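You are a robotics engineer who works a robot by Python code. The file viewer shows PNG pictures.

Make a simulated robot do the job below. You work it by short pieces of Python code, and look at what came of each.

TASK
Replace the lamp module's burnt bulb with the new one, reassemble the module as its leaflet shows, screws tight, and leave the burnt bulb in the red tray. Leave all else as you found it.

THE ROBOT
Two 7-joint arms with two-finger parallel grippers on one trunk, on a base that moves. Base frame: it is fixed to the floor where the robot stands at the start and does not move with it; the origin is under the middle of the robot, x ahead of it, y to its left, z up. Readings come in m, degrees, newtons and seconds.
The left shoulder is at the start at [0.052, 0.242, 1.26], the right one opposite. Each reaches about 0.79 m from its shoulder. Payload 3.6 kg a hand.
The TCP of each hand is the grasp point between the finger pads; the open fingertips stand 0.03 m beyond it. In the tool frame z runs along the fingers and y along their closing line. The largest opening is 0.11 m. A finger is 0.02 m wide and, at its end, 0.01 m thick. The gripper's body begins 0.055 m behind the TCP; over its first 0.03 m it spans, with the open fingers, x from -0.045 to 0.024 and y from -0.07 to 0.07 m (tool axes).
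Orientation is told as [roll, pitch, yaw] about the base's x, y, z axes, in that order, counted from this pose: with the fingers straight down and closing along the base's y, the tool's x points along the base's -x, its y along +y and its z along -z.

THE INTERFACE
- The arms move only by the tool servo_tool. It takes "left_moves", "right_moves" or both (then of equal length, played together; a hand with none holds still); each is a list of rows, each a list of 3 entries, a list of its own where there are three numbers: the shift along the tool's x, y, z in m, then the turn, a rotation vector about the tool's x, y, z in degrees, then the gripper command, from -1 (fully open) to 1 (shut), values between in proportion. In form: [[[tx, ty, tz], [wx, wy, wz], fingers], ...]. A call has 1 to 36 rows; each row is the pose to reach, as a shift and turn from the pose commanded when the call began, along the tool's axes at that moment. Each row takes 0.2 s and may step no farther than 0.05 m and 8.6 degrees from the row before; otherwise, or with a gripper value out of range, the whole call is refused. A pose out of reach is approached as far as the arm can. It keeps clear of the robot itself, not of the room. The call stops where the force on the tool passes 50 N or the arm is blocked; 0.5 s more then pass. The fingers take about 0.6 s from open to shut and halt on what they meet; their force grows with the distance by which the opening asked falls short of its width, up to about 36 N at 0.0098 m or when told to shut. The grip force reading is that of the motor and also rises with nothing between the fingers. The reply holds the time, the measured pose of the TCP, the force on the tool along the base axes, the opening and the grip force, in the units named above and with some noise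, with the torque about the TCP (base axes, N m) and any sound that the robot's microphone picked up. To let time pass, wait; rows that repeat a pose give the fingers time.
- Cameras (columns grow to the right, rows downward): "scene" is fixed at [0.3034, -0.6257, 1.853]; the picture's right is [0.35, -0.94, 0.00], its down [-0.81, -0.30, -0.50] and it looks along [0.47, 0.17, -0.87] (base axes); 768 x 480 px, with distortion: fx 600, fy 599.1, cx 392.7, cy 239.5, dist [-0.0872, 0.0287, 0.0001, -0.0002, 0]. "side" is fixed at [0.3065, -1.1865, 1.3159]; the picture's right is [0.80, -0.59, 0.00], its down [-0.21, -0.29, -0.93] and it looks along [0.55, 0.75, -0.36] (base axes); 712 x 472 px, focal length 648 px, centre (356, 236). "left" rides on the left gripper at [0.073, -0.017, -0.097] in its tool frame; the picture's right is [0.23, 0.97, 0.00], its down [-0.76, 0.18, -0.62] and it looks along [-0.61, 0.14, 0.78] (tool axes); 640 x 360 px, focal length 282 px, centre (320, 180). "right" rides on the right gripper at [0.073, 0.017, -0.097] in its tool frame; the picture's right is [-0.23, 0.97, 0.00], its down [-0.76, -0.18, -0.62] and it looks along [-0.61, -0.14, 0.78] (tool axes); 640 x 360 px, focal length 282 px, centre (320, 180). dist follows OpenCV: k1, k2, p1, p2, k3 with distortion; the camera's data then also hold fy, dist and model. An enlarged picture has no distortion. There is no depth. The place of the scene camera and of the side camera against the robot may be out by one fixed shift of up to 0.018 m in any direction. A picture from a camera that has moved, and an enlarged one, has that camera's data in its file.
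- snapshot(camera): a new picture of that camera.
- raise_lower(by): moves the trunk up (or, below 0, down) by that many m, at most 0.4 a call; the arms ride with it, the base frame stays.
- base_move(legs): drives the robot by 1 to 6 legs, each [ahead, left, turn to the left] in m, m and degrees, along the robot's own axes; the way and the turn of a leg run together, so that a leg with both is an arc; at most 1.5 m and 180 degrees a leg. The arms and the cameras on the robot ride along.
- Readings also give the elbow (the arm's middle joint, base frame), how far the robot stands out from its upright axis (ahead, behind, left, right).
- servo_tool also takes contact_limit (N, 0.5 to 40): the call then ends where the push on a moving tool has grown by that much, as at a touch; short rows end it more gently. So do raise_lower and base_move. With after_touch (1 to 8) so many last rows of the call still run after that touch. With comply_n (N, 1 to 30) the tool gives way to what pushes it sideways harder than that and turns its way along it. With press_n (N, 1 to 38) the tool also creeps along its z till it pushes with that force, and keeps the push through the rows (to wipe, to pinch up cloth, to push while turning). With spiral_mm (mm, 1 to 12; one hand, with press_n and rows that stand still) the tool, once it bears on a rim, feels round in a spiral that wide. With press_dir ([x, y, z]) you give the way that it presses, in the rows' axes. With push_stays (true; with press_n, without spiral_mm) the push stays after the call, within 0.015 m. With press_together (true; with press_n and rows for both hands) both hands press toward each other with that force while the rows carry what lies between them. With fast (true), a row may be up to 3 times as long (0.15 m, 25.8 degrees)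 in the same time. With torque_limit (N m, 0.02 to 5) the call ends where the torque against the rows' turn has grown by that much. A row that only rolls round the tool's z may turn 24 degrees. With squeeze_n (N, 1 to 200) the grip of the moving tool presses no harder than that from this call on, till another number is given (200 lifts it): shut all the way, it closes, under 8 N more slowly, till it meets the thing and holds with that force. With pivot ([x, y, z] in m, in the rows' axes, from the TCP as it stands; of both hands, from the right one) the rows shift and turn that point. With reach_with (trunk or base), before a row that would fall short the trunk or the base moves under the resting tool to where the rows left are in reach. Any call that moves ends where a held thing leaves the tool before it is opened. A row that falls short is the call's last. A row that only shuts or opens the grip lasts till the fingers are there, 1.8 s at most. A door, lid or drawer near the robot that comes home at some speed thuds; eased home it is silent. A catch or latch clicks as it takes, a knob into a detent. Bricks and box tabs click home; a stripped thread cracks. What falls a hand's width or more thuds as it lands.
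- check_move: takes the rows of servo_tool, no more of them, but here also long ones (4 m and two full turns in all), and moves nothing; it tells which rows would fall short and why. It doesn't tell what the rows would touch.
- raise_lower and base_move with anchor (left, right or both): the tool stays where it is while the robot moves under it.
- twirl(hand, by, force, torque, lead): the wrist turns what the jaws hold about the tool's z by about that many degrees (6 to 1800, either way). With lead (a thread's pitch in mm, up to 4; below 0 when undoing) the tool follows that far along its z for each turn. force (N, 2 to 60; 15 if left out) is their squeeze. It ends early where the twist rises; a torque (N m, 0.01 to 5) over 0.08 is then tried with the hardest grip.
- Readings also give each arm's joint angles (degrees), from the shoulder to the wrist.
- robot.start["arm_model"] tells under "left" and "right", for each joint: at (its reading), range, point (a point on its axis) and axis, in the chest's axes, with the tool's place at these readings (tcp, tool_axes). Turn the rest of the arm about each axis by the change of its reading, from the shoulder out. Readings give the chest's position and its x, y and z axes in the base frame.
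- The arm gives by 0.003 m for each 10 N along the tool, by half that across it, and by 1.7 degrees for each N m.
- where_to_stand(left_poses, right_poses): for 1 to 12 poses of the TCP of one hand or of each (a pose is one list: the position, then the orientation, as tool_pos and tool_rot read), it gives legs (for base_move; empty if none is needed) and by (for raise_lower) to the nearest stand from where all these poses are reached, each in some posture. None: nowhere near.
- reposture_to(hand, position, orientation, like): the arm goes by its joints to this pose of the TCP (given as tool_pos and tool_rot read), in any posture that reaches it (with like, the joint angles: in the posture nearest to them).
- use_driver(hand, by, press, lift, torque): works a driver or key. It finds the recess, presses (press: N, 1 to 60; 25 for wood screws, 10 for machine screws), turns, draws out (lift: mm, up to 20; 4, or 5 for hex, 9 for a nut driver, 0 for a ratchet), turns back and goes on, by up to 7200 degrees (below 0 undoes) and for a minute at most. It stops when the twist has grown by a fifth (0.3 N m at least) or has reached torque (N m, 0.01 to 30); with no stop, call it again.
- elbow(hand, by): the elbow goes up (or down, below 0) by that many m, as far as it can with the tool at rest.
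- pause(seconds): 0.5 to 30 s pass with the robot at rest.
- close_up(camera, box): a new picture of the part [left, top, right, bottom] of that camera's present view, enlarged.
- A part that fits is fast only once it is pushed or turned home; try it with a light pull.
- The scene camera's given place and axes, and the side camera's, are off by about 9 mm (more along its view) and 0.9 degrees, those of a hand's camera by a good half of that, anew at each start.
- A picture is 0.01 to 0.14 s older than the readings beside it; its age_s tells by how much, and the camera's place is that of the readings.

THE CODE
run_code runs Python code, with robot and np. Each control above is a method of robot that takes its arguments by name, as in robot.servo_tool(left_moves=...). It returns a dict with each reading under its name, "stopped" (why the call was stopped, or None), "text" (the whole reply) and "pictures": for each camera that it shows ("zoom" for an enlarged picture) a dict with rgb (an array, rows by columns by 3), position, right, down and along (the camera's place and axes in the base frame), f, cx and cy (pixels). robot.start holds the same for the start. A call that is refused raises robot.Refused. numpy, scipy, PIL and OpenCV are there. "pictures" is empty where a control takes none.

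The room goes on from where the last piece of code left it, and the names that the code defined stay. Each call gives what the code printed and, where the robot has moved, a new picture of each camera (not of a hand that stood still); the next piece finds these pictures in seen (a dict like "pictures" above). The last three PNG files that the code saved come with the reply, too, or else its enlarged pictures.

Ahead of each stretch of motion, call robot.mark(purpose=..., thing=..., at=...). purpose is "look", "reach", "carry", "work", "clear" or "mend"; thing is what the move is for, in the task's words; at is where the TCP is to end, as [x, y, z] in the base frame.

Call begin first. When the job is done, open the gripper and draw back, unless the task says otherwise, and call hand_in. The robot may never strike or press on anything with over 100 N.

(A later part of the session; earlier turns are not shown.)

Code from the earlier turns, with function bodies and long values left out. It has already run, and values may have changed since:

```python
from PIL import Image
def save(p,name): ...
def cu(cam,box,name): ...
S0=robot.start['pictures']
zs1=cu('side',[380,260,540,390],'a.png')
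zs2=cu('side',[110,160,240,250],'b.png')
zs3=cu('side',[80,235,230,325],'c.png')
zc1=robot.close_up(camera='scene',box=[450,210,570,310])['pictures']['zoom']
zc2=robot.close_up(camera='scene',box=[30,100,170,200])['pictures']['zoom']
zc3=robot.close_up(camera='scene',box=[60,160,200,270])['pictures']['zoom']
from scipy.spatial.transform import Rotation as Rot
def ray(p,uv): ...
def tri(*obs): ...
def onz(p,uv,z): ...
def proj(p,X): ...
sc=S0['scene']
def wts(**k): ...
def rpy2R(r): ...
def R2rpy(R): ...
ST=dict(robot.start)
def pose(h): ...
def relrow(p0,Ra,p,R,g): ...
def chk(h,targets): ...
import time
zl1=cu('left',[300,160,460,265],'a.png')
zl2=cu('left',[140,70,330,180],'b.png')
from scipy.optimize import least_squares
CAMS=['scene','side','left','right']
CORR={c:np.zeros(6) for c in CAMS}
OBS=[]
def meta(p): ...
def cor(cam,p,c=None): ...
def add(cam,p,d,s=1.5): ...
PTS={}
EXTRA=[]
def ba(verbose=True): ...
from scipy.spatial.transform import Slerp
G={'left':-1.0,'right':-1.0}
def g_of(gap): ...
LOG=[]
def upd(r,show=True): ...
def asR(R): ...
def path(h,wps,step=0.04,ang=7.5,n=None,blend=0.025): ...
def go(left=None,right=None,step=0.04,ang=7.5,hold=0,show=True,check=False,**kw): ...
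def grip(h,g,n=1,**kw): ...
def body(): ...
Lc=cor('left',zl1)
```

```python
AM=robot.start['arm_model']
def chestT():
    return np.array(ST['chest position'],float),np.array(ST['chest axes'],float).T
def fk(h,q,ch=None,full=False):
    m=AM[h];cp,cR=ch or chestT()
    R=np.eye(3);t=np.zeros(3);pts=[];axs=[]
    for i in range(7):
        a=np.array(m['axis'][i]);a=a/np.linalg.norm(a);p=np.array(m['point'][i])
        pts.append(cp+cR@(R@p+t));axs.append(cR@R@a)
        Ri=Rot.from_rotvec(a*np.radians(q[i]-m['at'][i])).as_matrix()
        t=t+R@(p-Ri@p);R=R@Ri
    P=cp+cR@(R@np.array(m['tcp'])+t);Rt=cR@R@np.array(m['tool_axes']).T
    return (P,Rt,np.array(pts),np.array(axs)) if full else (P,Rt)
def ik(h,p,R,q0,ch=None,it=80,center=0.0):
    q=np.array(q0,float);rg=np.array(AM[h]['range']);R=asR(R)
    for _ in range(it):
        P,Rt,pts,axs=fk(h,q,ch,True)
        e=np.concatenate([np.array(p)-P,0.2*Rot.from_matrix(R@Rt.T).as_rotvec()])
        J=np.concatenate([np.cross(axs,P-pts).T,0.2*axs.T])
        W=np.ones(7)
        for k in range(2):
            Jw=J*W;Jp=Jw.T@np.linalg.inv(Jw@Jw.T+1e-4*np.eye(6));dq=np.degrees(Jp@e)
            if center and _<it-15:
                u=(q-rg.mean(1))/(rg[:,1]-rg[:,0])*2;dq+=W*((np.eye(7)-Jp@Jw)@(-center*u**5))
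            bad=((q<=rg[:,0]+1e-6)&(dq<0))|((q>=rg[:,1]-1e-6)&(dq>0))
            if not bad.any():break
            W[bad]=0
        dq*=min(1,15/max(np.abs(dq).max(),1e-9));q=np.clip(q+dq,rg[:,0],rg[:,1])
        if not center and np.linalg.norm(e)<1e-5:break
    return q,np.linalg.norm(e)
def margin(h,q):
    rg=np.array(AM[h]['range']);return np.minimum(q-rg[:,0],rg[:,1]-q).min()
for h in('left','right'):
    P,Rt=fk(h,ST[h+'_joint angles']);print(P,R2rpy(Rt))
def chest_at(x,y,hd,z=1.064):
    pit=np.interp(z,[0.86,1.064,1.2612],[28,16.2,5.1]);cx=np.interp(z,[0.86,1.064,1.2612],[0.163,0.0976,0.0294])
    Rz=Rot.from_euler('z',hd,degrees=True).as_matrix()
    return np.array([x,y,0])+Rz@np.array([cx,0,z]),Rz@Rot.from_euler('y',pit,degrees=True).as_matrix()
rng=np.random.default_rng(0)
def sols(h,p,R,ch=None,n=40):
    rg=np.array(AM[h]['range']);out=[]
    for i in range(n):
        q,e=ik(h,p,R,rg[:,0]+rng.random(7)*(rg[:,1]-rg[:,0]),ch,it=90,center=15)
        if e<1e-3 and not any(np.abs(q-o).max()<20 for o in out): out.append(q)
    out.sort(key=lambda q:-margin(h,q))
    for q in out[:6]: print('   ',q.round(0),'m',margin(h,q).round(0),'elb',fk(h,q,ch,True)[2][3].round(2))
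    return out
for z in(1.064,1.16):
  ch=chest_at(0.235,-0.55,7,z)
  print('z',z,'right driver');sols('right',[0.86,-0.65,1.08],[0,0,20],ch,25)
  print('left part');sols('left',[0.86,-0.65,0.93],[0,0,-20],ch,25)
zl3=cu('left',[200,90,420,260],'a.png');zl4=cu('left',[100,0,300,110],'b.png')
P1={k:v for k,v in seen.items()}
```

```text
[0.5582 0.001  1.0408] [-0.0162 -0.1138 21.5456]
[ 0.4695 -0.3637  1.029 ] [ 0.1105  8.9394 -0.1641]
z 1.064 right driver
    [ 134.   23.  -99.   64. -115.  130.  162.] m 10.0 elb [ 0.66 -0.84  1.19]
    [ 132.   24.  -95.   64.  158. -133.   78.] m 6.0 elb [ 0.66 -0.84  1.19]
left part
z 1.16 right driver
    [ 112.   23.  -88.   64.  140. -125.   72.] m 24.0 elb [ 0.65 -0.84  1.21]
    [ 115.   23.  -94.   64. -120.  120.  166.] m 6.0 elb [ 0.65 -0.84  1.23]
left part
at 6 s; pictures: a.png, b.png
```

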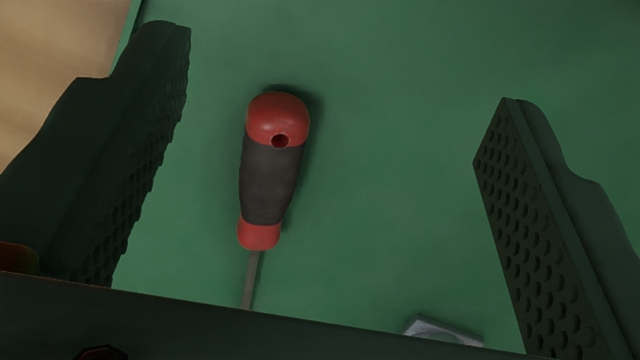

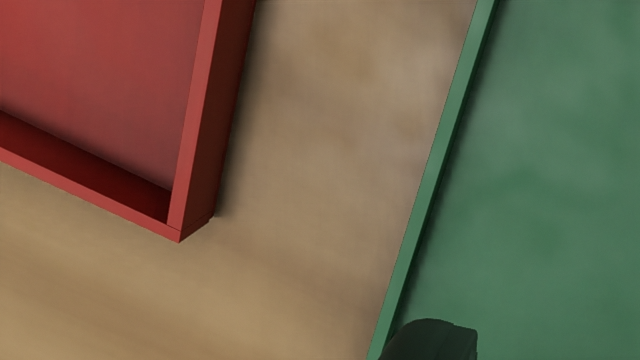

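```python
add('left',zl3,{'hole':(280,140),'bFR':(419,319)},2)
add('left',zl4,{'tBL':(179,242)},1.5)
add('right',P1['right'],{'tFL':(600,110),'tFR':(407,153)},1)
ba()
Lc=cor('left',zl3)
for n,uv,z in[('butt',(277,104),0.876),('neck',(261,216),0.874),('collar',(257,245),0.872),('shaft',(247,305),0.871)]: print(n,onz(Lc,uv,z))
```

```text
scene [ 1.6542 -0.4482 14.1974] [0.1815 0.5913 1.0561] sd [5.8 5.9 6.3]
side [-7.6406  7.3016 -3.68  ] [0.0247 0.0555 0.6331] sd [6.7 5.9 7.2]
left [-0.3042  1.3449  2.8234] [ 0.1442 -0.6943  0.1035] sd [2.3 2.5 2.9]
right [-0.5615  3.0089 -0.5179] [-0.3025  0.0203 -0.7335] sd [2.4 2.7 3.2]
bBR [0.7956 0.1902 0.8707] [4.2 3.5 4.9] maxres 0.8
bFL [0.7336 0.2393 0.8708] [4.  3.8 5. ] maxres 0.5
bFR [0.7395 0.1819 0.8705] [3.8 3.4 4.8] maxres 1.3
bulbtop [0.7643 0.2145 0.9213] [4.1 3.6 4.7] maxres 0.2
hole [0.6522 0.0234 0.8935] [3.  2.4 4.2] maxres 0.8
mBL [ 0.8787 -0.5776  0.9362] [5.  4.2 5.4] maxres 0.1
mBR [ 0.9242 -0.6927  0.9363] [5.7 4.8 5.9] maxres 0.4
mFL [ 0.7829 -0.6165  0.935 ] [4.6 4.2 5.1] maxres 0.1
mFR [ 0.8291 -0.7312  0.9343] [5.2 4.8 5.7] maxres 0.2
matBL [0.9542 0.3162 0.8763] [5.8 5.4 5.9] maxres 0.3
mbFL [ 0.7821 -0.6165  0.8515] [4.6 4.3 5.4] maxres 0.2
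mbFR [ 0.8283 -0.7317  0.8518] [5.3 4.9 5.9] maxres 0.0
s1 [0.8196 0.2687 0.8747] [4.6 4.2 5.2] maxres 0.4
s2 [0.8552 0.2731 0.8748] [4.9 4.6 5.4] maxres 0.2
s3 [0.8901 0.277  0.8753] [5.1 4.8 5.5] maxres 0.2
s4 [0.9256 0.281  0.8754] [5.4 5.  5.7] maxres 0.1
tBL [ 0.6552 -0.1189  0.8793] [2.8 2.1 3.8] maxres 0.8
tBR [ 0.6728 -0.288   0.8783] [3.3 3.5 4.3] maxres 0.2
tFL [ 0.5374 -0.1311  0.8789] [2.5 2.2 3.8] maxres 2.0
tFR [ 0.5553 -0.2996  0.8773] [2.8 2.4 3.9] maxres 6.1
tip [0.8278 0.0913 0.8687] [4.  3.  4.7] maxres 0.8
butt [0.6455 0.015  0.876 ]
neck [0.7166 0.0456 0.874 ]
collar [0.7401 0.0557 0.872 ]
shaft [0.7936 0.0777 0.871 ]
at 6 s; pictures: none, as the robot has not moved
```

```python
robot.mark(purpose='reach',thing='screwdriver',at=[0.717,0.046,0.893])
w=[([0.70,0.039,0.99],[0,0,23],None),([0.717,0.046,0.96],[0,0,23],g_of(0.06))]
t=go(left=w,check=True);print(t)
if 'every row' in t: go(left=w)
zl5=cu('left',[160,0,480,240],'a.png')
im=Image.fromarray(P1['right']['rgb']).crop((380,90,640,240)).resize((1040,600),Image.LANCZOS);im.save('b.png')
```

```text
left hand would fall short: row 4, 5, 6 (row 4: the arm is stretched; short by 0.015 m and 0.0 degrees; no clear posture reaches the last pose from here; it does with the base 0.1 m ahead and 0.0 to the left; it does with the tool turned by [-11.0, -28.0, 0.0] degrees about the base axes; with reach_with the robot looks for a place from which the rows are in reach)
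at 6 s; pictures: scene, side, a.png, b.png
```

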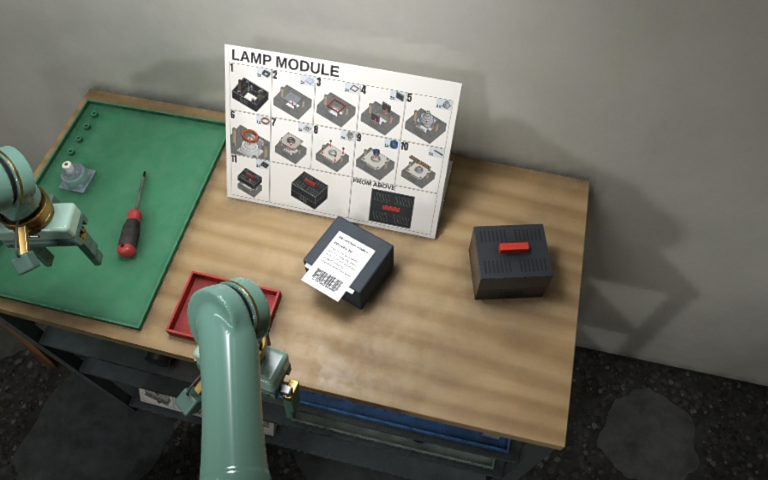

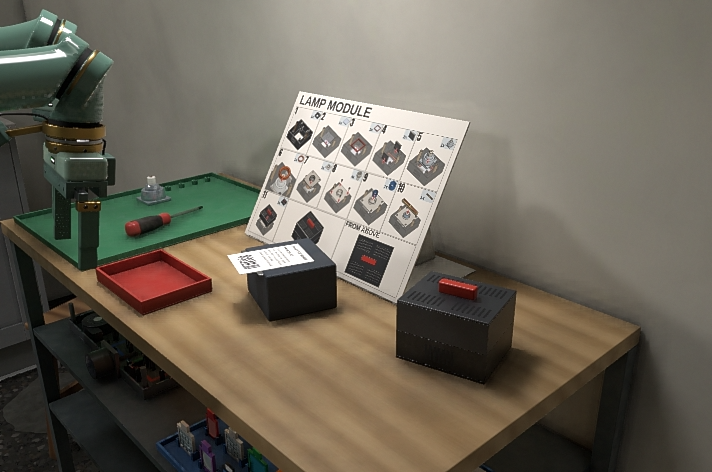

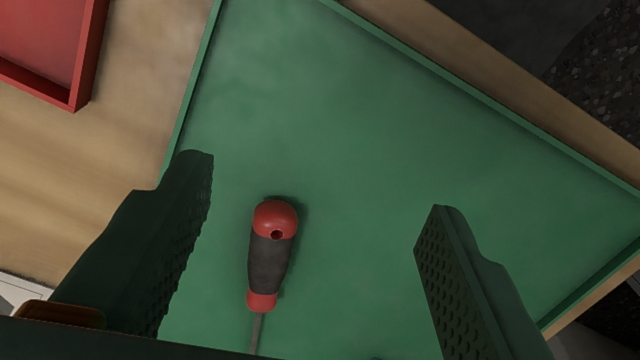

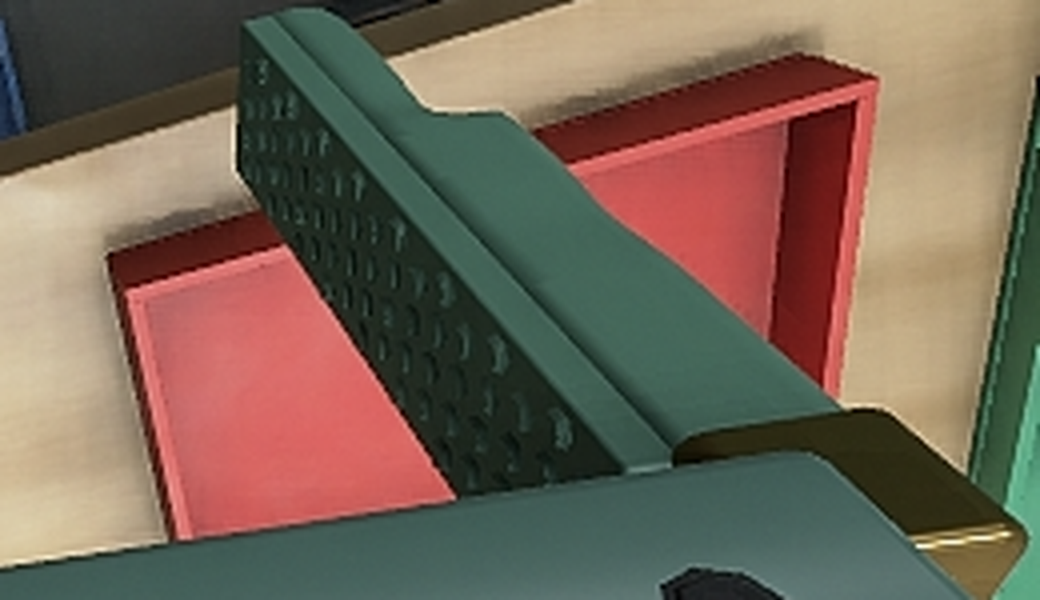

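```python
OBS[:]=[o for o in OBS if not(o[0]=='right')]
add('right',P1['right'],{'tFL':(599.3,109.8),'tFR':(411.2,162.8)},1)
ba(False);print(PTS['hole'],PTS['tip'],PTS['mFL'])
q,e=ik('right',[0.50,-0.24,1.07],[0,0,15],[132,24,-95,84,150,-125,78],center=10);print(q,e)
robot.mark(purpose='reach',thing='lamp module lid',at=[0.50,-0.24,1.07])
upd(robot.reposture_to(hand='right',position=[0.50,-0.24,1.07],orientation=[0,0,15],like=[float(v) for v in q]))
robot.mark(purpose='reach',thing='screwdriver',at=[0.70,0.04,1.04])
upd(robot.base_move(legs=[[0.142,-0.04,7.25]]));body()
```

```text
[0.6539 0.0255 0.8921] [0.8294 0.0945 0.8675] [ 0.7869 -0.6135  0.9365]
[ 142.0871   46.8695 -100.9545   99.9438  161.3082 -126.2316   82.9504] 1.2983412872933875e-16
t 11.2 stopped: None
  left [0.5591, -0.0001, 1.0394] [0.0, 0.1, 21.6] F [-0.8, 0.3, -1.1] T [-0.02, 0.02, -0.05] gap 0.0701 0.1 q [130.2, 5.3, -95.0, 68.1, 153.6, -119.0, 125.0] elb [0.4052, 0.242, 1.1883]
  right [0.5003, -0.2403, 1.0702] [0.4, 0.1, 15.2] F [-0.1, -0.2, 0.4] T [-0.04, -0.02, 0.01] gap 0.1098 0.1 q [141.2, 47.0, -99.9, 100.1, 161.3, -126.7, 83.4] elb [0.3122, -0.4515, 1.1921]
t 14.2 stopped: None
  left [0.6994, 0.0415, 1.0392] [0.0, -0.1, 29.0] F [0.2, 0.8, -0.1] T [-0.05, 0.01, 0.02] gap 0.0701 0.0 q [130.2, 5.3, -95.0, 68.1, 153.6, -119.0, 125.0] elb [0.5169, 0.2656, 1.1883]
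  right [0.6714, -0.2036, 1.0697] [0.2, 0.0, 22.5] F [0.5, 1.4, -0.1] T [0.0, -0.03, -0.02] gap 0.1098 0.0 q [141.2, 47.0, -99.9, 100.1, 161.4, -126.7, 83.4] elb [0.5143, -0.4355, 1.1905]
base [0.1437, -0.0309, 7.3] chest [0.2442, -0.0183, 1.0647] [[0.9528, 0.1233, -0.2772], [-0.1283, 0.9917, 0.0003], [0.275, 0.0353, 0.9608]] out [0.614, 0.312, 0.308, 0.521] [-0.178, 0.585]
at 14 s; pictures: scene, right, left, side
```

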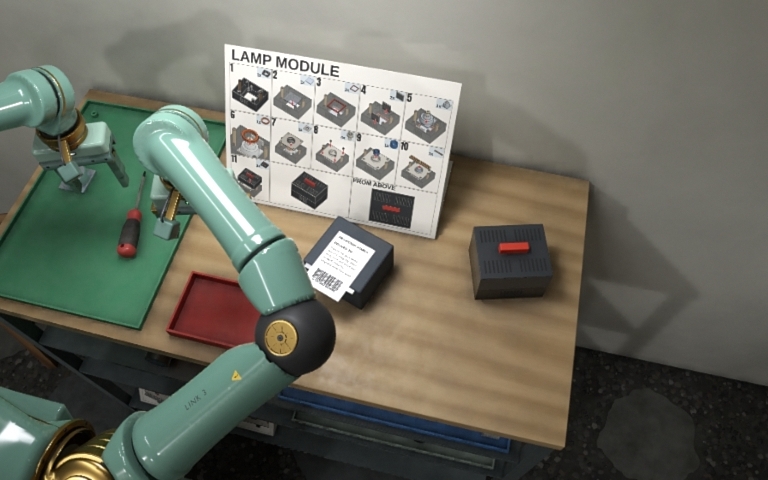

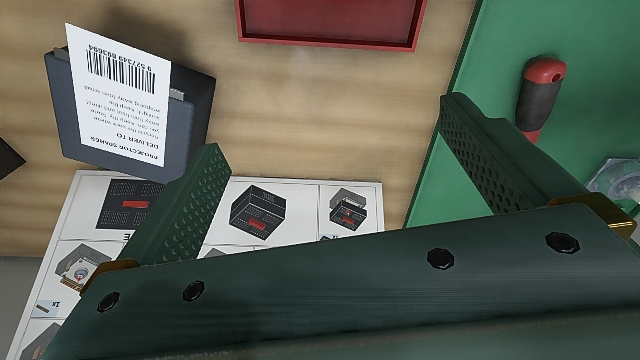

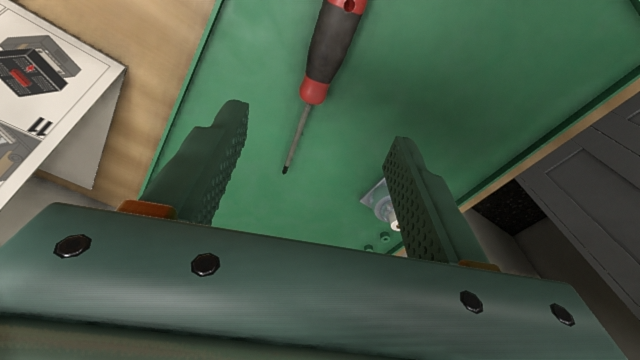

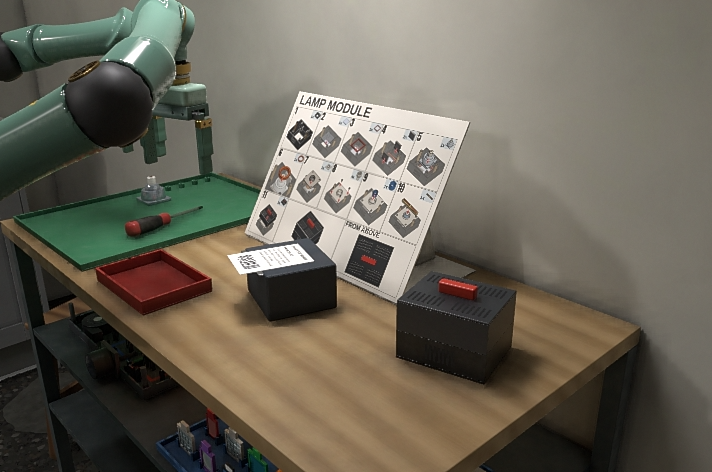

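```python
P2=dict(seen)
zl6=cu('left',[220,0,440,270],'a.png')
zr1=cu('right',[220,0,440,124],'b.png')
zr2=cu('right',[460,40,640,220],'c.png')
```

```text
at 14 s; pictures: a.png, b.png, c.png
```

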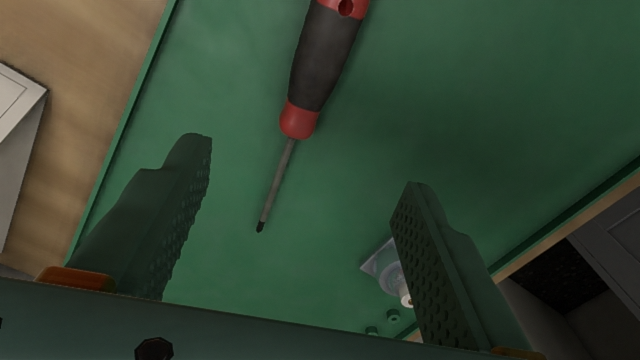

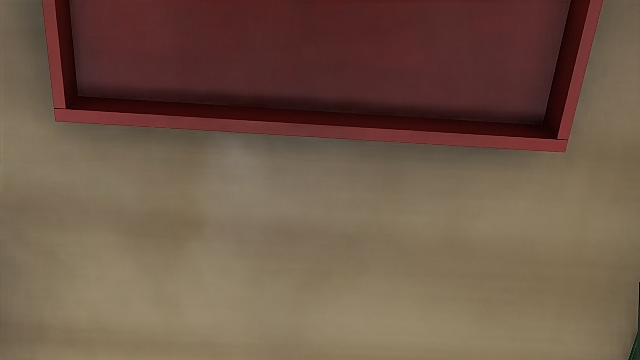

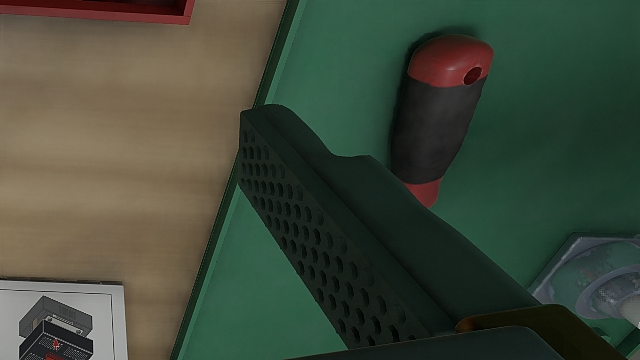

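```python
def two(cam,b1,b2,name):
    a=robot.close_up(camera=cam,box=b1)['pictures']['zoom'];b=robot.close_up(camera=cam,box=b2)['pictures']['zoom']
    im=np.concatenate([a['rgb'],b['rgb']],0).astype(float);im=255*(im/255)**0.6
    Image.fromarray(im.astype(np.uint8)).save(name);return a,b
fl1,fl2=two('left',[190,90,297,150],[345,125,452,185],'a.png')
fr1,fr2=two('right',[165,130,272,190],[400,85,507,145],'b.png')
for h,ps in(('left',(fl1,fl2)),('right',(fr1,fr2))):
    p,R=pose(h);g=ST[h+'_finger_gap']
    for pic,s in zip(ps,(-1,1)):
        print(h,s,[proj(pic,p+R@np.array([x,s*g/2,0.03])).round(0) for x in(0.01,-0.01)])
```

```text
left -1 [array([382., 102.]), array([362., 312.])]
left 1 [array([272.,  67.]), array([191., 250.])]
right -1 [array([304.,  85.]), array([398., 261.])]
right 1 [array([181.,  83.]), array([179., 300.])]
at 14 s; pictures: a.png, b.png
```

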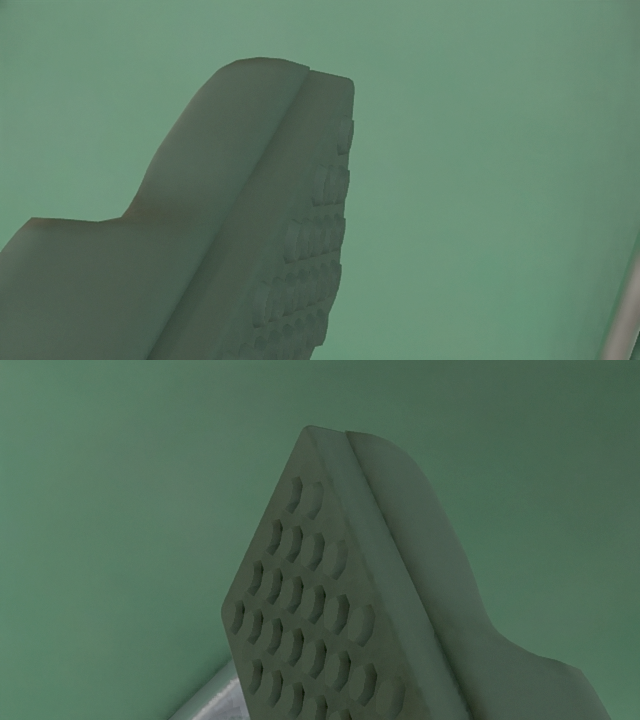

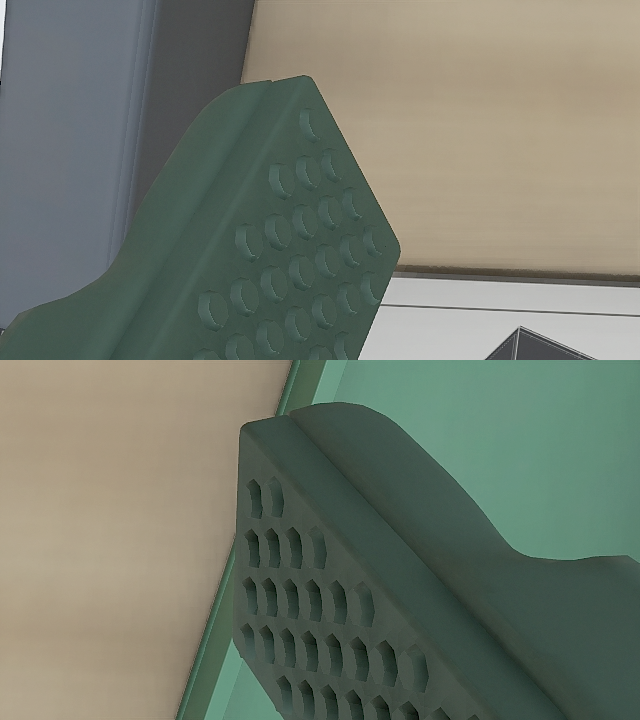

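```python
FING=[]
def addf(h,pic,s,x,uv,sg=3):
    p,R=pose(h);FING.append((h,meta(pic),p,R,ST[h+'_finger_gap'],s,x,np.array(uv,float),sg))
addf('left',fl1,-1,1,(354,79));addf('left',fl2,1,1,(306,64));addf('left',fl2,1,-1,(220,251))
addf('right',fr1,-1,1,(311,74));addf('right',fr1,-1,-1,(401,253));addf('right',fr2,1,1,(241,63));addf('right',fr2,1,-1,(233,279))
FP=np.array([0.01,0.001,0.03])
PSIG={'scene':[.009,.009,.012]+[.011]*3,'side':[.009,.009,.012]+[.011]*3,'left':[.003,.003,.004]+[.006]*3,'right':[.003,.003,.004]+[.006]*3}
def ba(verbose=True,only=None):
    global FP
    cnt={}
    for o in OBS: cnt[o[2]]=cnt.get(o[2],0)+1
    names=sorted(n for n in cnt if cnt[n]>1)
    ob=[o for o in OBS if cnt[o[2]]>1]
    X0=[tri(*[(cor(o[0],o[1]),o[3]) for o in ob if o[2]==n])[0] for n in names]
    # each hand picture may be off by the pose reading's noise
    keys=sorted({(o[0],)+tuple(np.round(o[1]['position'],2)) for o in ob if o[0] in('left','right')})
    kid={id(o[1]):keys.index((o[0],)+tuple(np.round(o[1]['position'],2))) for o in ob if o[0] in('left','right')}
    n0=27+3*len(names)
    x0=np.concatenate([CORR[c] for c in CAMS]+[FP]+X0+[np.zeros(6*len(keys))])
    def res(x):
        C={c:x[6*i:6*i+6] for i,c in enumerate(CAMS)};fp=x[24:27]
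        P={n:x[27+3*i:30+3*i] for i,n in enumerate(names)};D=x[n0:].reshape(-1,6)
        cache={};r=[]
        for cam,m,n,uv,s in ob:
            if id(m) not in cache: cache[id(m)]=cor(cam,m,C[cam]+(D[kid[id(m)]] if id(m) in kid else 0))
            r.append((proj(cache[id(m)],P[n])-uv)/s)
        for h,m,p,R,g,s,xx,uv,sg in FING:
            r.append((proj(cor(h,m,C[h]),p+R@np.array([xx*fp[0],s*(g/2+fp[1]),fp[2]]))-uv)/sg)
        r.append((fp-[0.01,0.0008,0.03])/[0.0005,0.0006,0.001])
        r.append((D/np.array([.0004]*3+[.0012]*3)).ravel())
        for c in CAMS: r.append(C[c]/np.array(PSIG[c]))
        for f in EXTRA: r.append(np.atleast_1d(f(C,P)))
        return np.concatenate(r)
    s=least_squares(res,x0,loss='soft_l1',f_scale=2.0,x_scale=0.005,max_nfev=15)
    sd=np.sqrt(np.diag(np.linalg.inv(s.jac.T@s.jac)));r=res(s.x);FP=s.x[24:27]
    for i,c in enumerate(CAMS):
        CORR[c]=s.x[6*i:6*i+6]
        if verbose: print(c,(CORR[c][:3]*1000).round(1),np.degrees(CORR[c][3:]).round(2),'sd',(sd[6*i:6*i+3]*1000).round(1))
    if verbose: print('FP',FP,r[2*len(ob):2*len(ob)+2*len(FING)].round(1))
    for i,n in enumerate(names):
        PTS[n]=s.x[27+3*i:30+3*i];mr=max(np.hypot(*r[2*j:2*j+2]) for j,o in enumerate(ob) if o[2]==n)
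        if verbose and(only is None or n.startswith(only) or mr>2.5): print(n,PTS[n],(sd[27+3*i:30+3*i]*1000).round(1),'maxres %.1f'%mr)
add('left',zl6,{'tip':(258.5,232),'hole':(345,7),'s1':(394,318),'s2':(371,333),'bBR':(359,268)},1.5)
add('right',zr1,{'tBR':(55,121),'tBL':(566,152)},1.5)
add('right',zr2,{'hole':(473,75),'bFR':(572,236)},2)
t=time.time();ba();print(time.time()-t)
Lc=cor('left',zl6)
for n,uv,z in[('neck',(303,106),0.874),('collar',(295,135),0.872),('shaft',(277,183),0.870)]: print(n,onz(Lc,uv,z))
Lc=cor('left',zl3)
for n,uv,z in[('butt',(277,104),0.876),('neck',(261,216),0.874),('collar',(257,245),0.872),('shaft',(247,305),0.871)]: print(n,onz(Lc,uv,z))
```

```text
scene [-1.3 -2.3 20.2] [0.29 0.58 0.6 ] sd [5.  5.5 5.2]
side [-6.3  0.4  5. ] [-0.31 -0.05  0.14] sd [4.8 4.5 5.4]
left [0.8 0.4 6.5] [ 0.16 -0.38 -0.46] sd [0.5 0.7 1.8]
right [-3.3  0.9  2.7] [-0.04  0.31 -0.04] sd [0.6 0.8 1.4]
FP [0.0098 0.001  0.0297] [-0.2 -0.1 -0.   0.   0.1 -0.1 -0.3  0.1  0.6 -0.9  0.2  0.1 -0.1  0.7]
bBR [0.7979 0.1979 0.8624] [1.8 2.2 3.1] maxres 0.8
bFL [0.7357 0.2473 0.8616] [1.8 2.4 3.1] maxres 0.4
bFR [0.742  0.1894 0.8617] [1.7 2.1 2.9] maxres 1.4
bulbtop [0.7663 0.2223 0.9128] [1.8 2.2 2.9] maxres 0.2
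hole [0.6544 0.0281 0.887 ] [1.  1.  2.4] maxres 1.1
mBL [ 0.8826 -0.572   0.9365] [3.3 2.4 4.1] maxres 0.0
mBR [ 0.9285 -0.6865  0.9376] [3.9 2.9 4.6] maxres 0.3
mFL [ 0.7871 -0.6115  0.9354] [2.8 2.5 3.8] maxres 0.3
mFR [ 0.8338 -0.7254  0.9357] [3.4 3.  4.3] maxres 0.3
matBL [0.957  0.3269 0.8666] [3. 4. 4.] maxres 0.4
mbFL [ 0.7869 -0.6117  0.8518] [2.7 2.6 4. ] maxres 0.1
mbFR [ 0.8337 -0.7263  0.8531] [3.3 3.1 4.6] maxres 0.1
s1 [0.8218 0.2777 0.8654] [2.1 2.7 3.3] maxres 0.6
s2 [0.8573 0.2819 0.8655] [2.4 3.3 3.6] maxres 1.5
s3 [0.8926 0.2866 0.866 ] [2.5 3.4 3.6] maxres 0.1
s4 [0.9283 0.2909 0.8661] [2.7 3.6 3.8] maxres 0.0
tBL [ 0.6575 -0.1153  0.8753] [1.1 0.8 2.3] maxres 1.0
tBR [ 0.6764 -0.2832  0.8747] [1.2 0.9 2.4] maxres 0.5
tFL [ 0.5398 -0.129   0.8742] [1.1 1.  2.4] maxres 1.4
tFR [ 0.559  -0.297   0.8747] [1.2 0.9 2.5] maxres 1.3
tip [0.8305 0.0984 0.8615] [1.8 1.7 2.9] maxres 0.8
1.354041337966919
neck [0.7151 0.0504 0.874 ]
collar [0.7351 0.0605 0.872 ]
shaft [0.7755 0.0768 0.87  ]
butt [0.6438 0.0172 0.876 ]
neck [0.7136 0.0482 0.874 ]
collar [0.7368 0.0585 0.872 ]
shaft [0.7893 0.0807 0.871 ]
at 14 s; pictures: none, as the robot has not moved
```

```python
A=[]
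for pic,l in((zl6,[((303,106),0.868),((295,135),0.867),((277,183),0.864)]),(zl3,[((277,104),0.871),((261,216),0.868),((257,245),0.867),((247,305),0.864)])):
    for uv,z in l: A.append(onz(cor('left',pic),uv,z))
A.append(PTS['tip']);A=np.array(A);print(A)
k,b=np.polyfit(A[:,0],A[:,1],1);yawD=np.degrees(np.arctan(k));print(yawD,A[:,1]-(k*A[:,0]+b))
gx=0.719;gD=np.array([gx,k*gx+b,0.888]);print(gD)
robot.mark(purpose='reach',thing='screwdriver',at=list(gD))
go(left=[([gD[0],gD[1],0.96],[0,0,yawD],g_of(0.055)),([gD[0],gD[1],0.905],None,None)])
zl7=cu('left',[160,0,480,240],'a.png')
```

```text
[[0.7167 0.0517 0.868 ]
 [0.7368 0.0618 0.867 ]
 [0.7784 0.0786 0.864 ]
 [0.6466 0.0184 0.871 ]
 [0.7186 0.0502 0.868 ]
 [0.7413 0.0604 0.867 ]
 [0.7971 0.084  0.864 ]
 [0.8305 0.0984 0.8615]]
23.45084955435316 [ 0.0013  0.0027  0.0015 -0.0016 -0.0009 -0.0006 -0.0012 -0.0013]
[0.719  0.0513 0.888 ]
t 16.2 stopped: None
  left [0.7179, 0.0515, 0.9059] [0.3, 0.1, 23.7] F [0.8, 0.1, -0.1] T [-0.02, -0.01, -0.02] gap 0.0551 0.0 q [114.4, 7.6, -95.9, 72.5, 133.5, -106.9, 114.7] elb [0.5376, 0.2776, 1.1043]
  right [0.6717, -0.2035, 1.0693] [0.2, 0.0, 22.5] F [0.7, -0.7, 0.2] T [0.0, -0.03, -0.02] gap 0.1098 0.1 q [141.2, 47.0, -99.9, 100.1, 161.3, -126.7, 83.4] elb [0.5143, -0.4355, 1.1905]
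  > left joints allow a turn about the tool's z of: [320.0, -80.0]
at 16 s; pictures: scene, left, side, a.png
```

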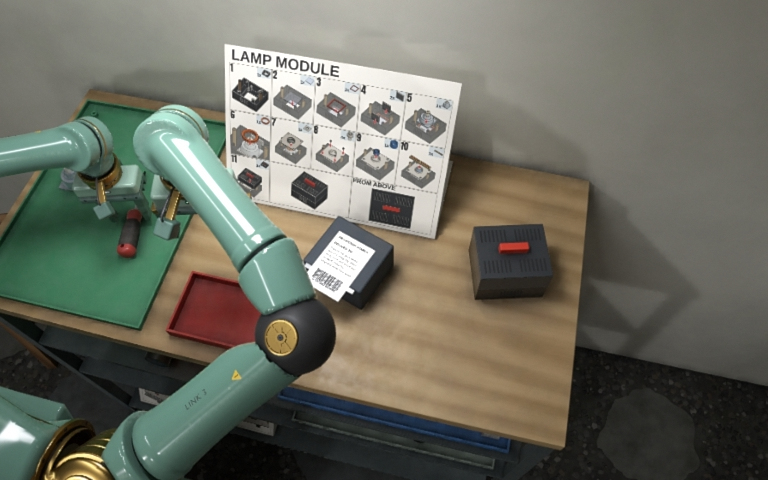

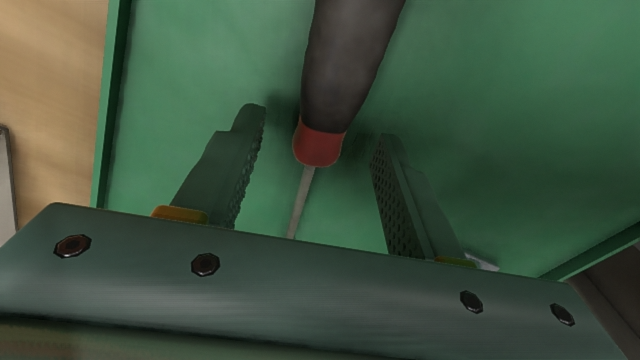

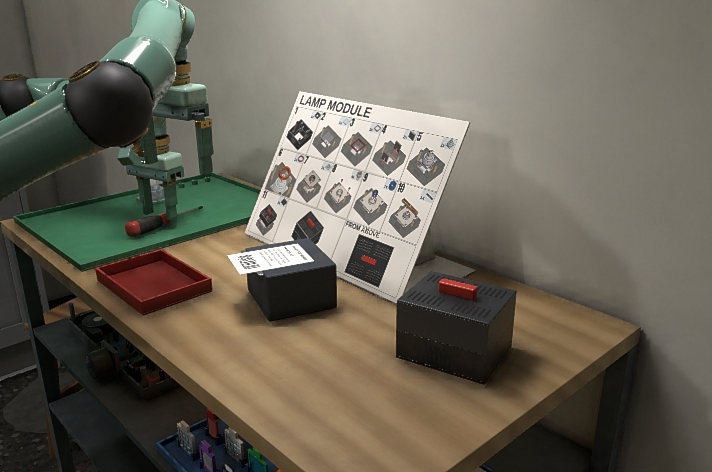

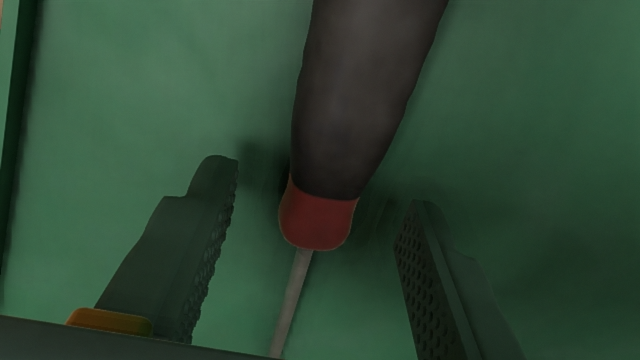

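```python
A=np.array([onz(cor('left',zl7),uv,z) for uv,z in[((381,0),0.870),((350,100),0.869),((325,185),0.868),((314,222),0.867),((303,255),0.866),((275,355),0.864)]])
k,b=np.polyfit(A[:,0],A[:,1],1);yawD=np.degrees(np.arctan(k));print(A,yawD,A[:,1]-(k*A[:,0]+b))
gD=np.array([0.718,k*0.718+b,0.884]);print(gD)
r=go(left=[(gD,[0,0,yawD],None)],step=0.004,contact_limit=3)
```

```text
[[0.663  0.0281 0.87  ]
 [0.6872 0.0378 0.869 ]
 [0.7139 0.0489 0.868 ]
 [0.7284 0.055  0.867 ]
 [0.7434 0.0608 0.866 ]
 [0.8011 0.0853 0.864 ]] 22.512290911432487 [ 0.0003 -0.0001 -0.      0.     -0.0004  0.0003]
[0.718  0.0506 0.884 ]
t 17.9 stopped: None
  left [0.7186, 0.0504, 0.8844] [-0.2, -0.3, 22.2] F [1.3, -0.5, 0.6] T [0.03, 0.01, -0.03] gap 0.0549 0.0 q [111.8, 7.9, -95.9, 73.5, 129.6, -104.5, 112.7] elb [0.5377, 0.277, 1.0902]
  right [0.6717, -0.2034, 1.0694] [0.2, 0.0, 22.5] F [0.4, -0.2, 0.4] T [0.02, -0.01, 0.02] gap 0.1098 0.0 q [141.2, 47.0, -99.9, 100.1, 161.3, -126.7, 83.4] elb [0.5143, -0.4355, 1.1905]
  > left joints allow a turn about the tool's z of: [310.0, -90.0]
at 18 s; pictures: scene, left, side
```

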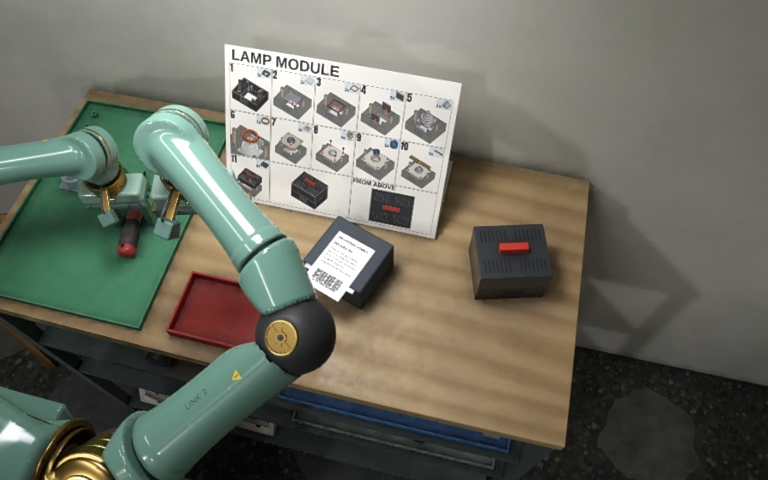

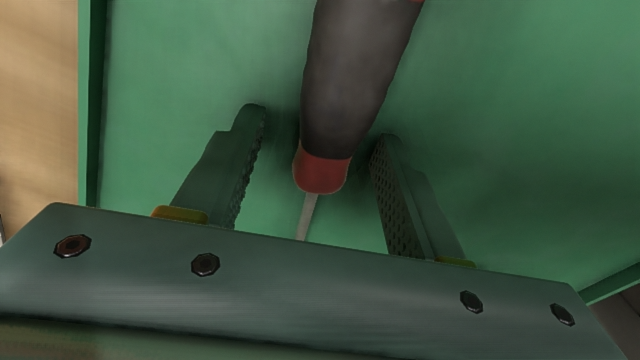

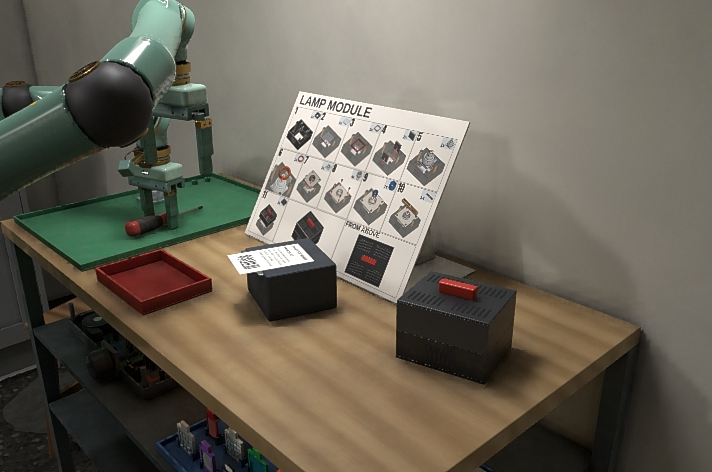

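```python
grip('left',1.0)
DRV_PICK=pose('left')
robot.mark(purpose='carry',thing='screwdriver',at=[0.55,0.17,1.04])
go(left=[([0.712,0.052,0.95],None,None),([0.55,0.17,1.04],[0,0,20],None)])
scc=cor('scene',sc)
E=np.array([onz(scc,uv,0.85) for uv in[(565,447),(280,385),(140,350)]]);print(E)
print(onz(scc,(589,181),0.85))
print(onz(cor('right',P1['right']),(29,243),0.85),onz(cor('left',P1['left']),(584,138),0.85))
for n,uv,z in[('leaf L',(227,197),.85),('leaf R',(436,238),.85),('box',(362,307),.85),('box',(393,275),.85)]: print(n,onz(scc,uv,z))
sd_=cor('side',S0['side'])
print('leaf top R',tri((scc,(462,84)),(sd_,(470,122))),'leaf top L',tri((scc,(225,44)),(sd_,(299,92))),'box top',tri((scc,(362,290)),(sd_,(267,280))))
```

```text
t 18.7 stopped: None
  left [0.7183, 0.0505, 0.8842] [0.0, 0.0, 22.2] F [-0.9, 1.0, 2.3] T [0.01, 0.08, -0.01] gap 0.0265 36.5 q [111.8, 7.7, -96.0, 73.2, 129.8, -104.7, 112.6] elb [0.5383, 0.2813, 1.0871]
  right [0.6714, -0.2034, 1.0695] [0.2, 0.0, 22.5] F [-0.1, -0.2, 0.3] T [-0.01, -0.02, -0.01] gap 0.1098 0.1 q [141.1, 47.0, -99.9, 100.1, 161.3, -126.7, 83.4] elb [0.5143, -0.4355, 1.1905]
  > left joints allow a turn about the tool's z of: [310.0, -90.0]
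t 21.1 stopped: None
  left [0.5501, 0.1687, 1.0398] [-0.3, 0.2, 19.9] F [-0.5, 0.3, -1.1] T [0.04, 0.01, 0.0] gap 0.0264 35.7 q [137.4, 40.2, -93.4, 116.9, 157.5, -115.1, 127.8] elb [0.4253, 0.4314, 1.1953]
  right [0.6718, -0.2035, 1.0693] [0.2, 0.0, 22.5] F [1.0, -0.2, 0.0] T [-0.01, 0.01, 0.01] gap 0.1098 0.0 q [140.6, 47.1, -99.8, 100.2, 160.8, -126.3, 83.2] elb [0.5121, -0.4372, 1.191]
  > left joints allow a turn about the tool's z of: [320.0, -70.0]
[[ 0.5863 -0.8208  0.85  ]
 [ 0.5259 -0.3473  0.85  ]
 [ 0.4969 -0.0907  0.85  ]]
[ 1.1228 -0.7603  0.85  ]
[ 0.5863 -0.8125  0.85  ] [0.465  0.2954 0.85  ]
leaf L [ 0.8368 -0.0853  0.85  ]
leaf R [ 0.8875 -0.5064  0.85  ]
box [ 0.7061 -0.4253  0.85  ]
box [ 0.7853 -0.4558  0.85  ]
leaf top R (array([ 1.0293, -0.4886,  1.1163]), [0.0002, 0.0002]) leaf top L (array([ 0.9825, -0.0717,  1.1157]), [0.0012, 0.0012]) box top (array([ 0.7036, -0.4271,  0.9204]), [0.0036, 0.0036])
at 21 s; pictures: scene, left, side
```

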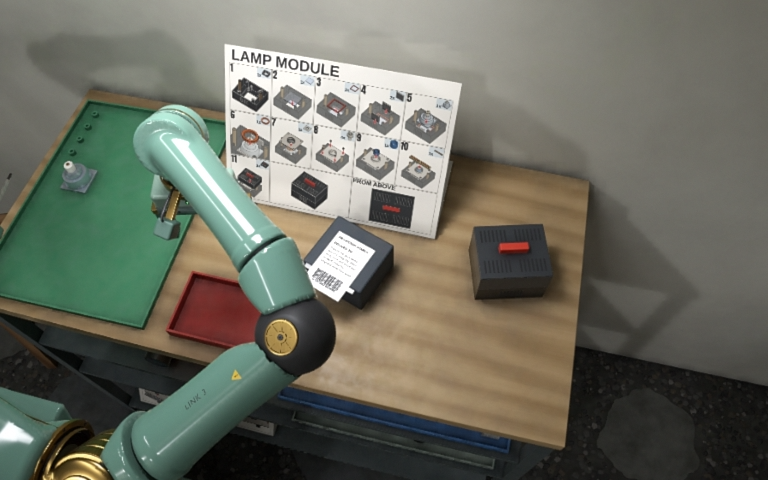

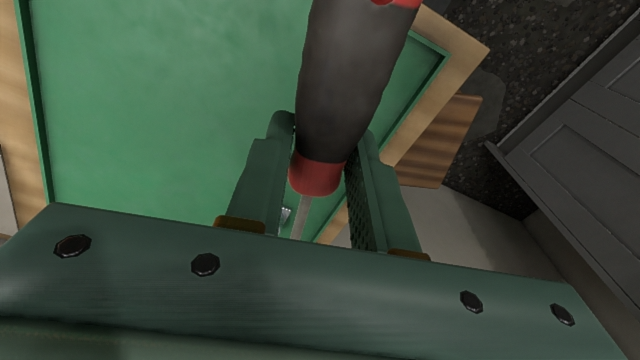

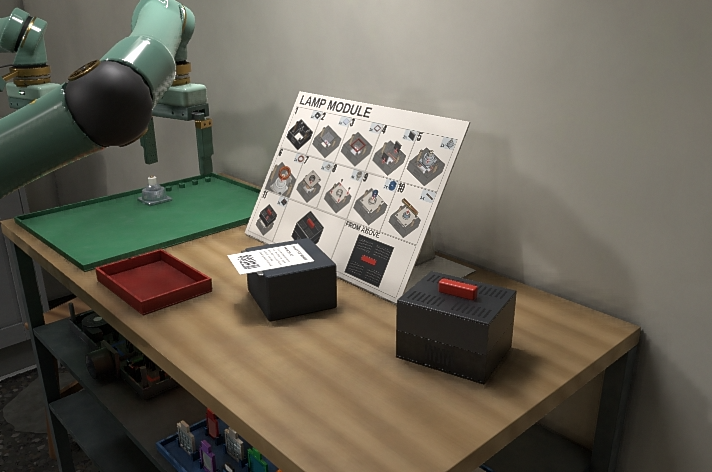

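```python
TH=6.2;nT=np.array([np.cos(np.radians(TH)),np.sin(np.radians(TH))]);tT=np.array([-nT[1],nT[0]])
def drive(n,t,hd=TH,**kw):
    x,y,h=ST['robot x, y, heading'];d=n*nT+t*tT-np.array([x,y]);c,s=np.cos(np.radians(h)),np.sin(np.radians(h))
    turn=hd-h
    if abs(turn)<0.7: turn=0
    h2=np.radians(h+turn/2);c,s=np.cos(h2),np.sin(h2)
    leg=[float(c*d[0]+s*d[1]),float(-s*d[0]+c*d[1]),float(turn)];print('leg',leg)
    r=upd(robot.base_move(legs=[leg],**kw));body();b=np.array(ST['robot x, y, heading'][:2]);print('n,t',b@nT,b@tT);return r
robot.mark(purpose='reach',thing='lamp module lid',at=[0.775,-0.71,1.07])
drive(0.188,-0.55)
```

```text
leg [0.04373907352858088, -0.5042151169690554, -1.0999999999999996]
t 24.2 stopped: None
  left [0.6584, -0.3436, 1.0391] [-0.4, 0.1, 18.8] F [0.8, 0.1, -0.1] T [-0.01, 0.0, 0.0] gap 0.0264 35.9 q [137.2, 40.2, -93.4, 116.9, 157.3, -115.0, 127.8] elb [0.5387, -0.0781, 1.194]
  right [0.7715, -0.7185, 1.0708] [0.3, -0.1, 21.6] F [-0.3, -0.7, 0.0] T [-0.01, 0.0, 0.0] gap 0.1098 0.0 q [140.6, 47.1, -99.8, 100.2, 160.8, -126.3, 83.2] elb [0.609, -0.9494, 1.1914]
base [0.2506, -0.5355, 6.0] chest [0.3479, -0.5238, 1.0671] [[0.9558, 0.1048, -0.2746], [-0.1091, 0.994, -0.0003], [0.2729, 0.0303, 0.9616]] out [0.555, 0.313, 0.483, 0.52] [-0.181, 0.582]
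n,t 0.191300576590887 -0.5594324797471042
at 24 s; pictures: scene, right, left, side
```

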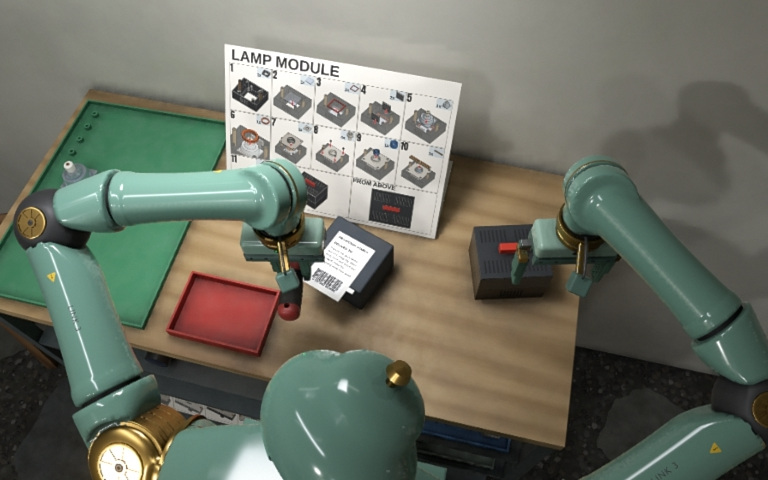

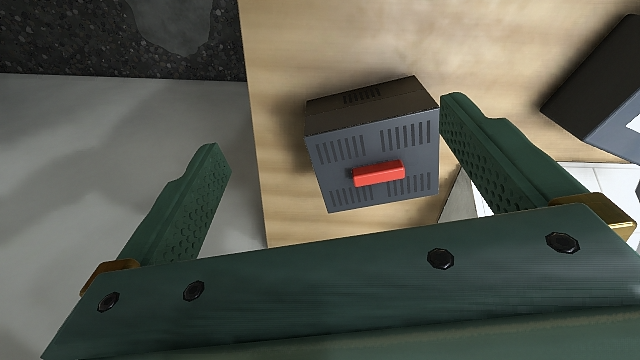

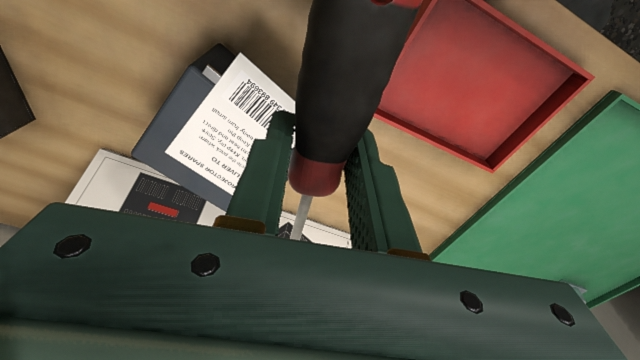

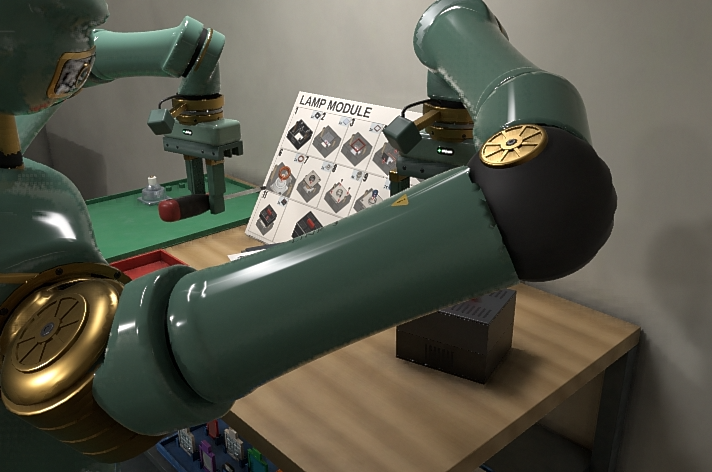

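```python
P3=dict(seen);L_hold=pose('left')
zr3=cu('right',[270,65,480,220],'a.png')
zs4=cu('side',[150,165,290,240],'b.png')
zl8=cu('left',[330,0,640,200],'c.png')
```

```text
at 24 s; pictures: a.png, b.png, c.png
```

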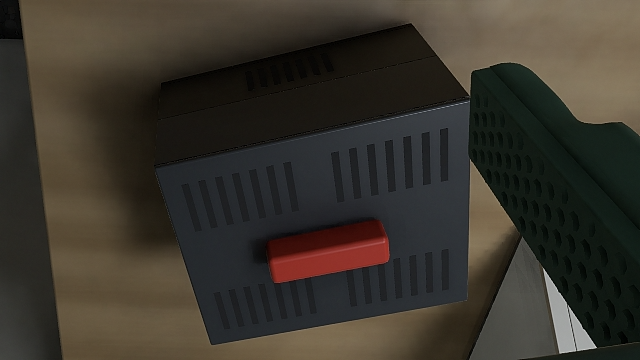

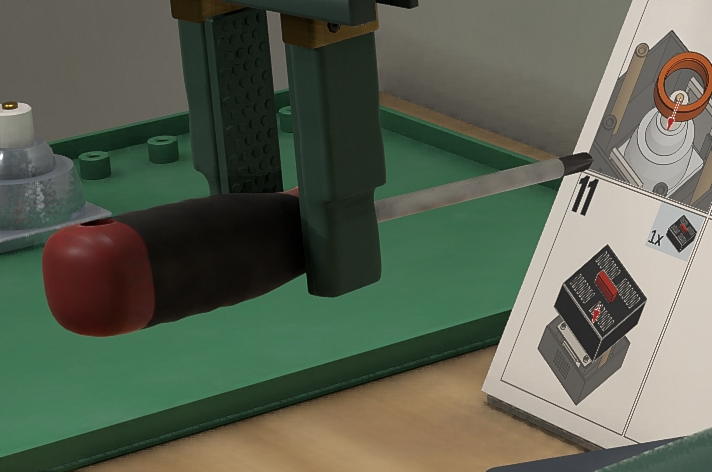

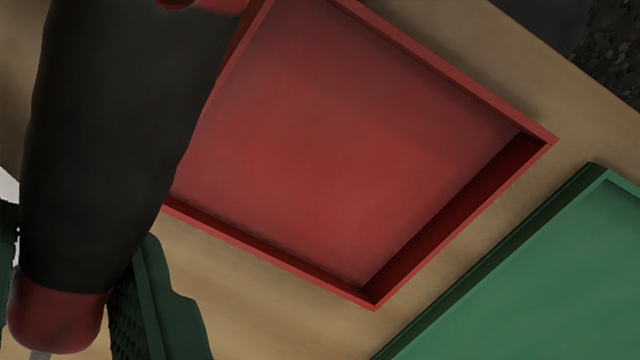

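```python
add('right',zr3,{'mFR':(156,166),'mFL':(469,101),'mBL':(467,300),'mBR':(211,344),'mbFL':(411,23),'mbFR':(161,83)},1.5)
add('left',zl8,{'tFL':(559,140),'tBL':(375,311)},1.5)
ba(only='m')
C4=np.array([PTS[k] for k in('mFL','mFR','mBR','mBL')]);MC=C4.mean(0)
u=(C4[0]-C4[1]+C4[3]-C4[2])/2;v=(C4[3]-C4[0]+C4[2]-C4[1])/2
print(MC,np.linalg.norm(u),np.linalg.norm(v),np.degrees(np.arctan2(u[1],u[0]))-90,np.degrees(np.arctan2(v[1],v[0])))
print('handle top',tri((cor('right',zr3),(330,258)),(cor('scene',zc1),(405,172)),(cor('side',zs1),(350,87))))
zc4=cu('scene',[200,155,330,330],'a.png')
```

```text
scene [ 0.9 -3.7 19.9] [0.23 0.49 0.6 ] sd [4.1 4.8 2.3]
side [-3.1  1.5  4.4] [-0.32 -0.17  0.27] sd [2.4 3.5 2.5]
left [0.7 0.4 6.6] [ 0.15 -0.31 -0.49] sd [0.4 0.7 1.8]
right [-3.3  0.8  2.7] [-0.11  0.31 -0.08] sd [0.6 0.8 1.3]
FP [0.0097 0.001  0.0297] [-0.2 -0.2  0.   0.1  0.  -0.  -0.3 -0.1  0.5 -1.1  0.2  0.3 -0.1  0.8]
mBL [ 0.8844 -0.5722  0.9346] [1.6 1.2 2.2] maxres 0.3
mBR [ 0.9304 -0.6871  0.9354] [1.9 1.  2.4] maxres 0.4
mFL [ 0.7892 -0.6118  0.9334] [1.2 1.  2.1] maxres 0.8
mFR [ 0.8352 -0.7261  0.9337] [1.5 0.8 2.3] maxres 0.5
matBL [0.9576 0.3282 0.8658] [2.7 3.7 3.7] maxres 0.4
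mbFL [ 0.788  -0.6122  0.85  ] [1.3 1.  2.3] maxres 0.2
mbFR [ 0.8351 -0.7268  0.8509] [1.5 1.  2.4] maxres 0.3
[ 0.8598 -0.6493  0.9343] 0.12345062933481865 0.10299107556104253 21.866575815593222 22.453839195520125
handle top (array([ 0.8589, -0.6498,  0.9513]), [0.0012, 0.0008, 0.0003])
at 24 s; pictures: a.png
```

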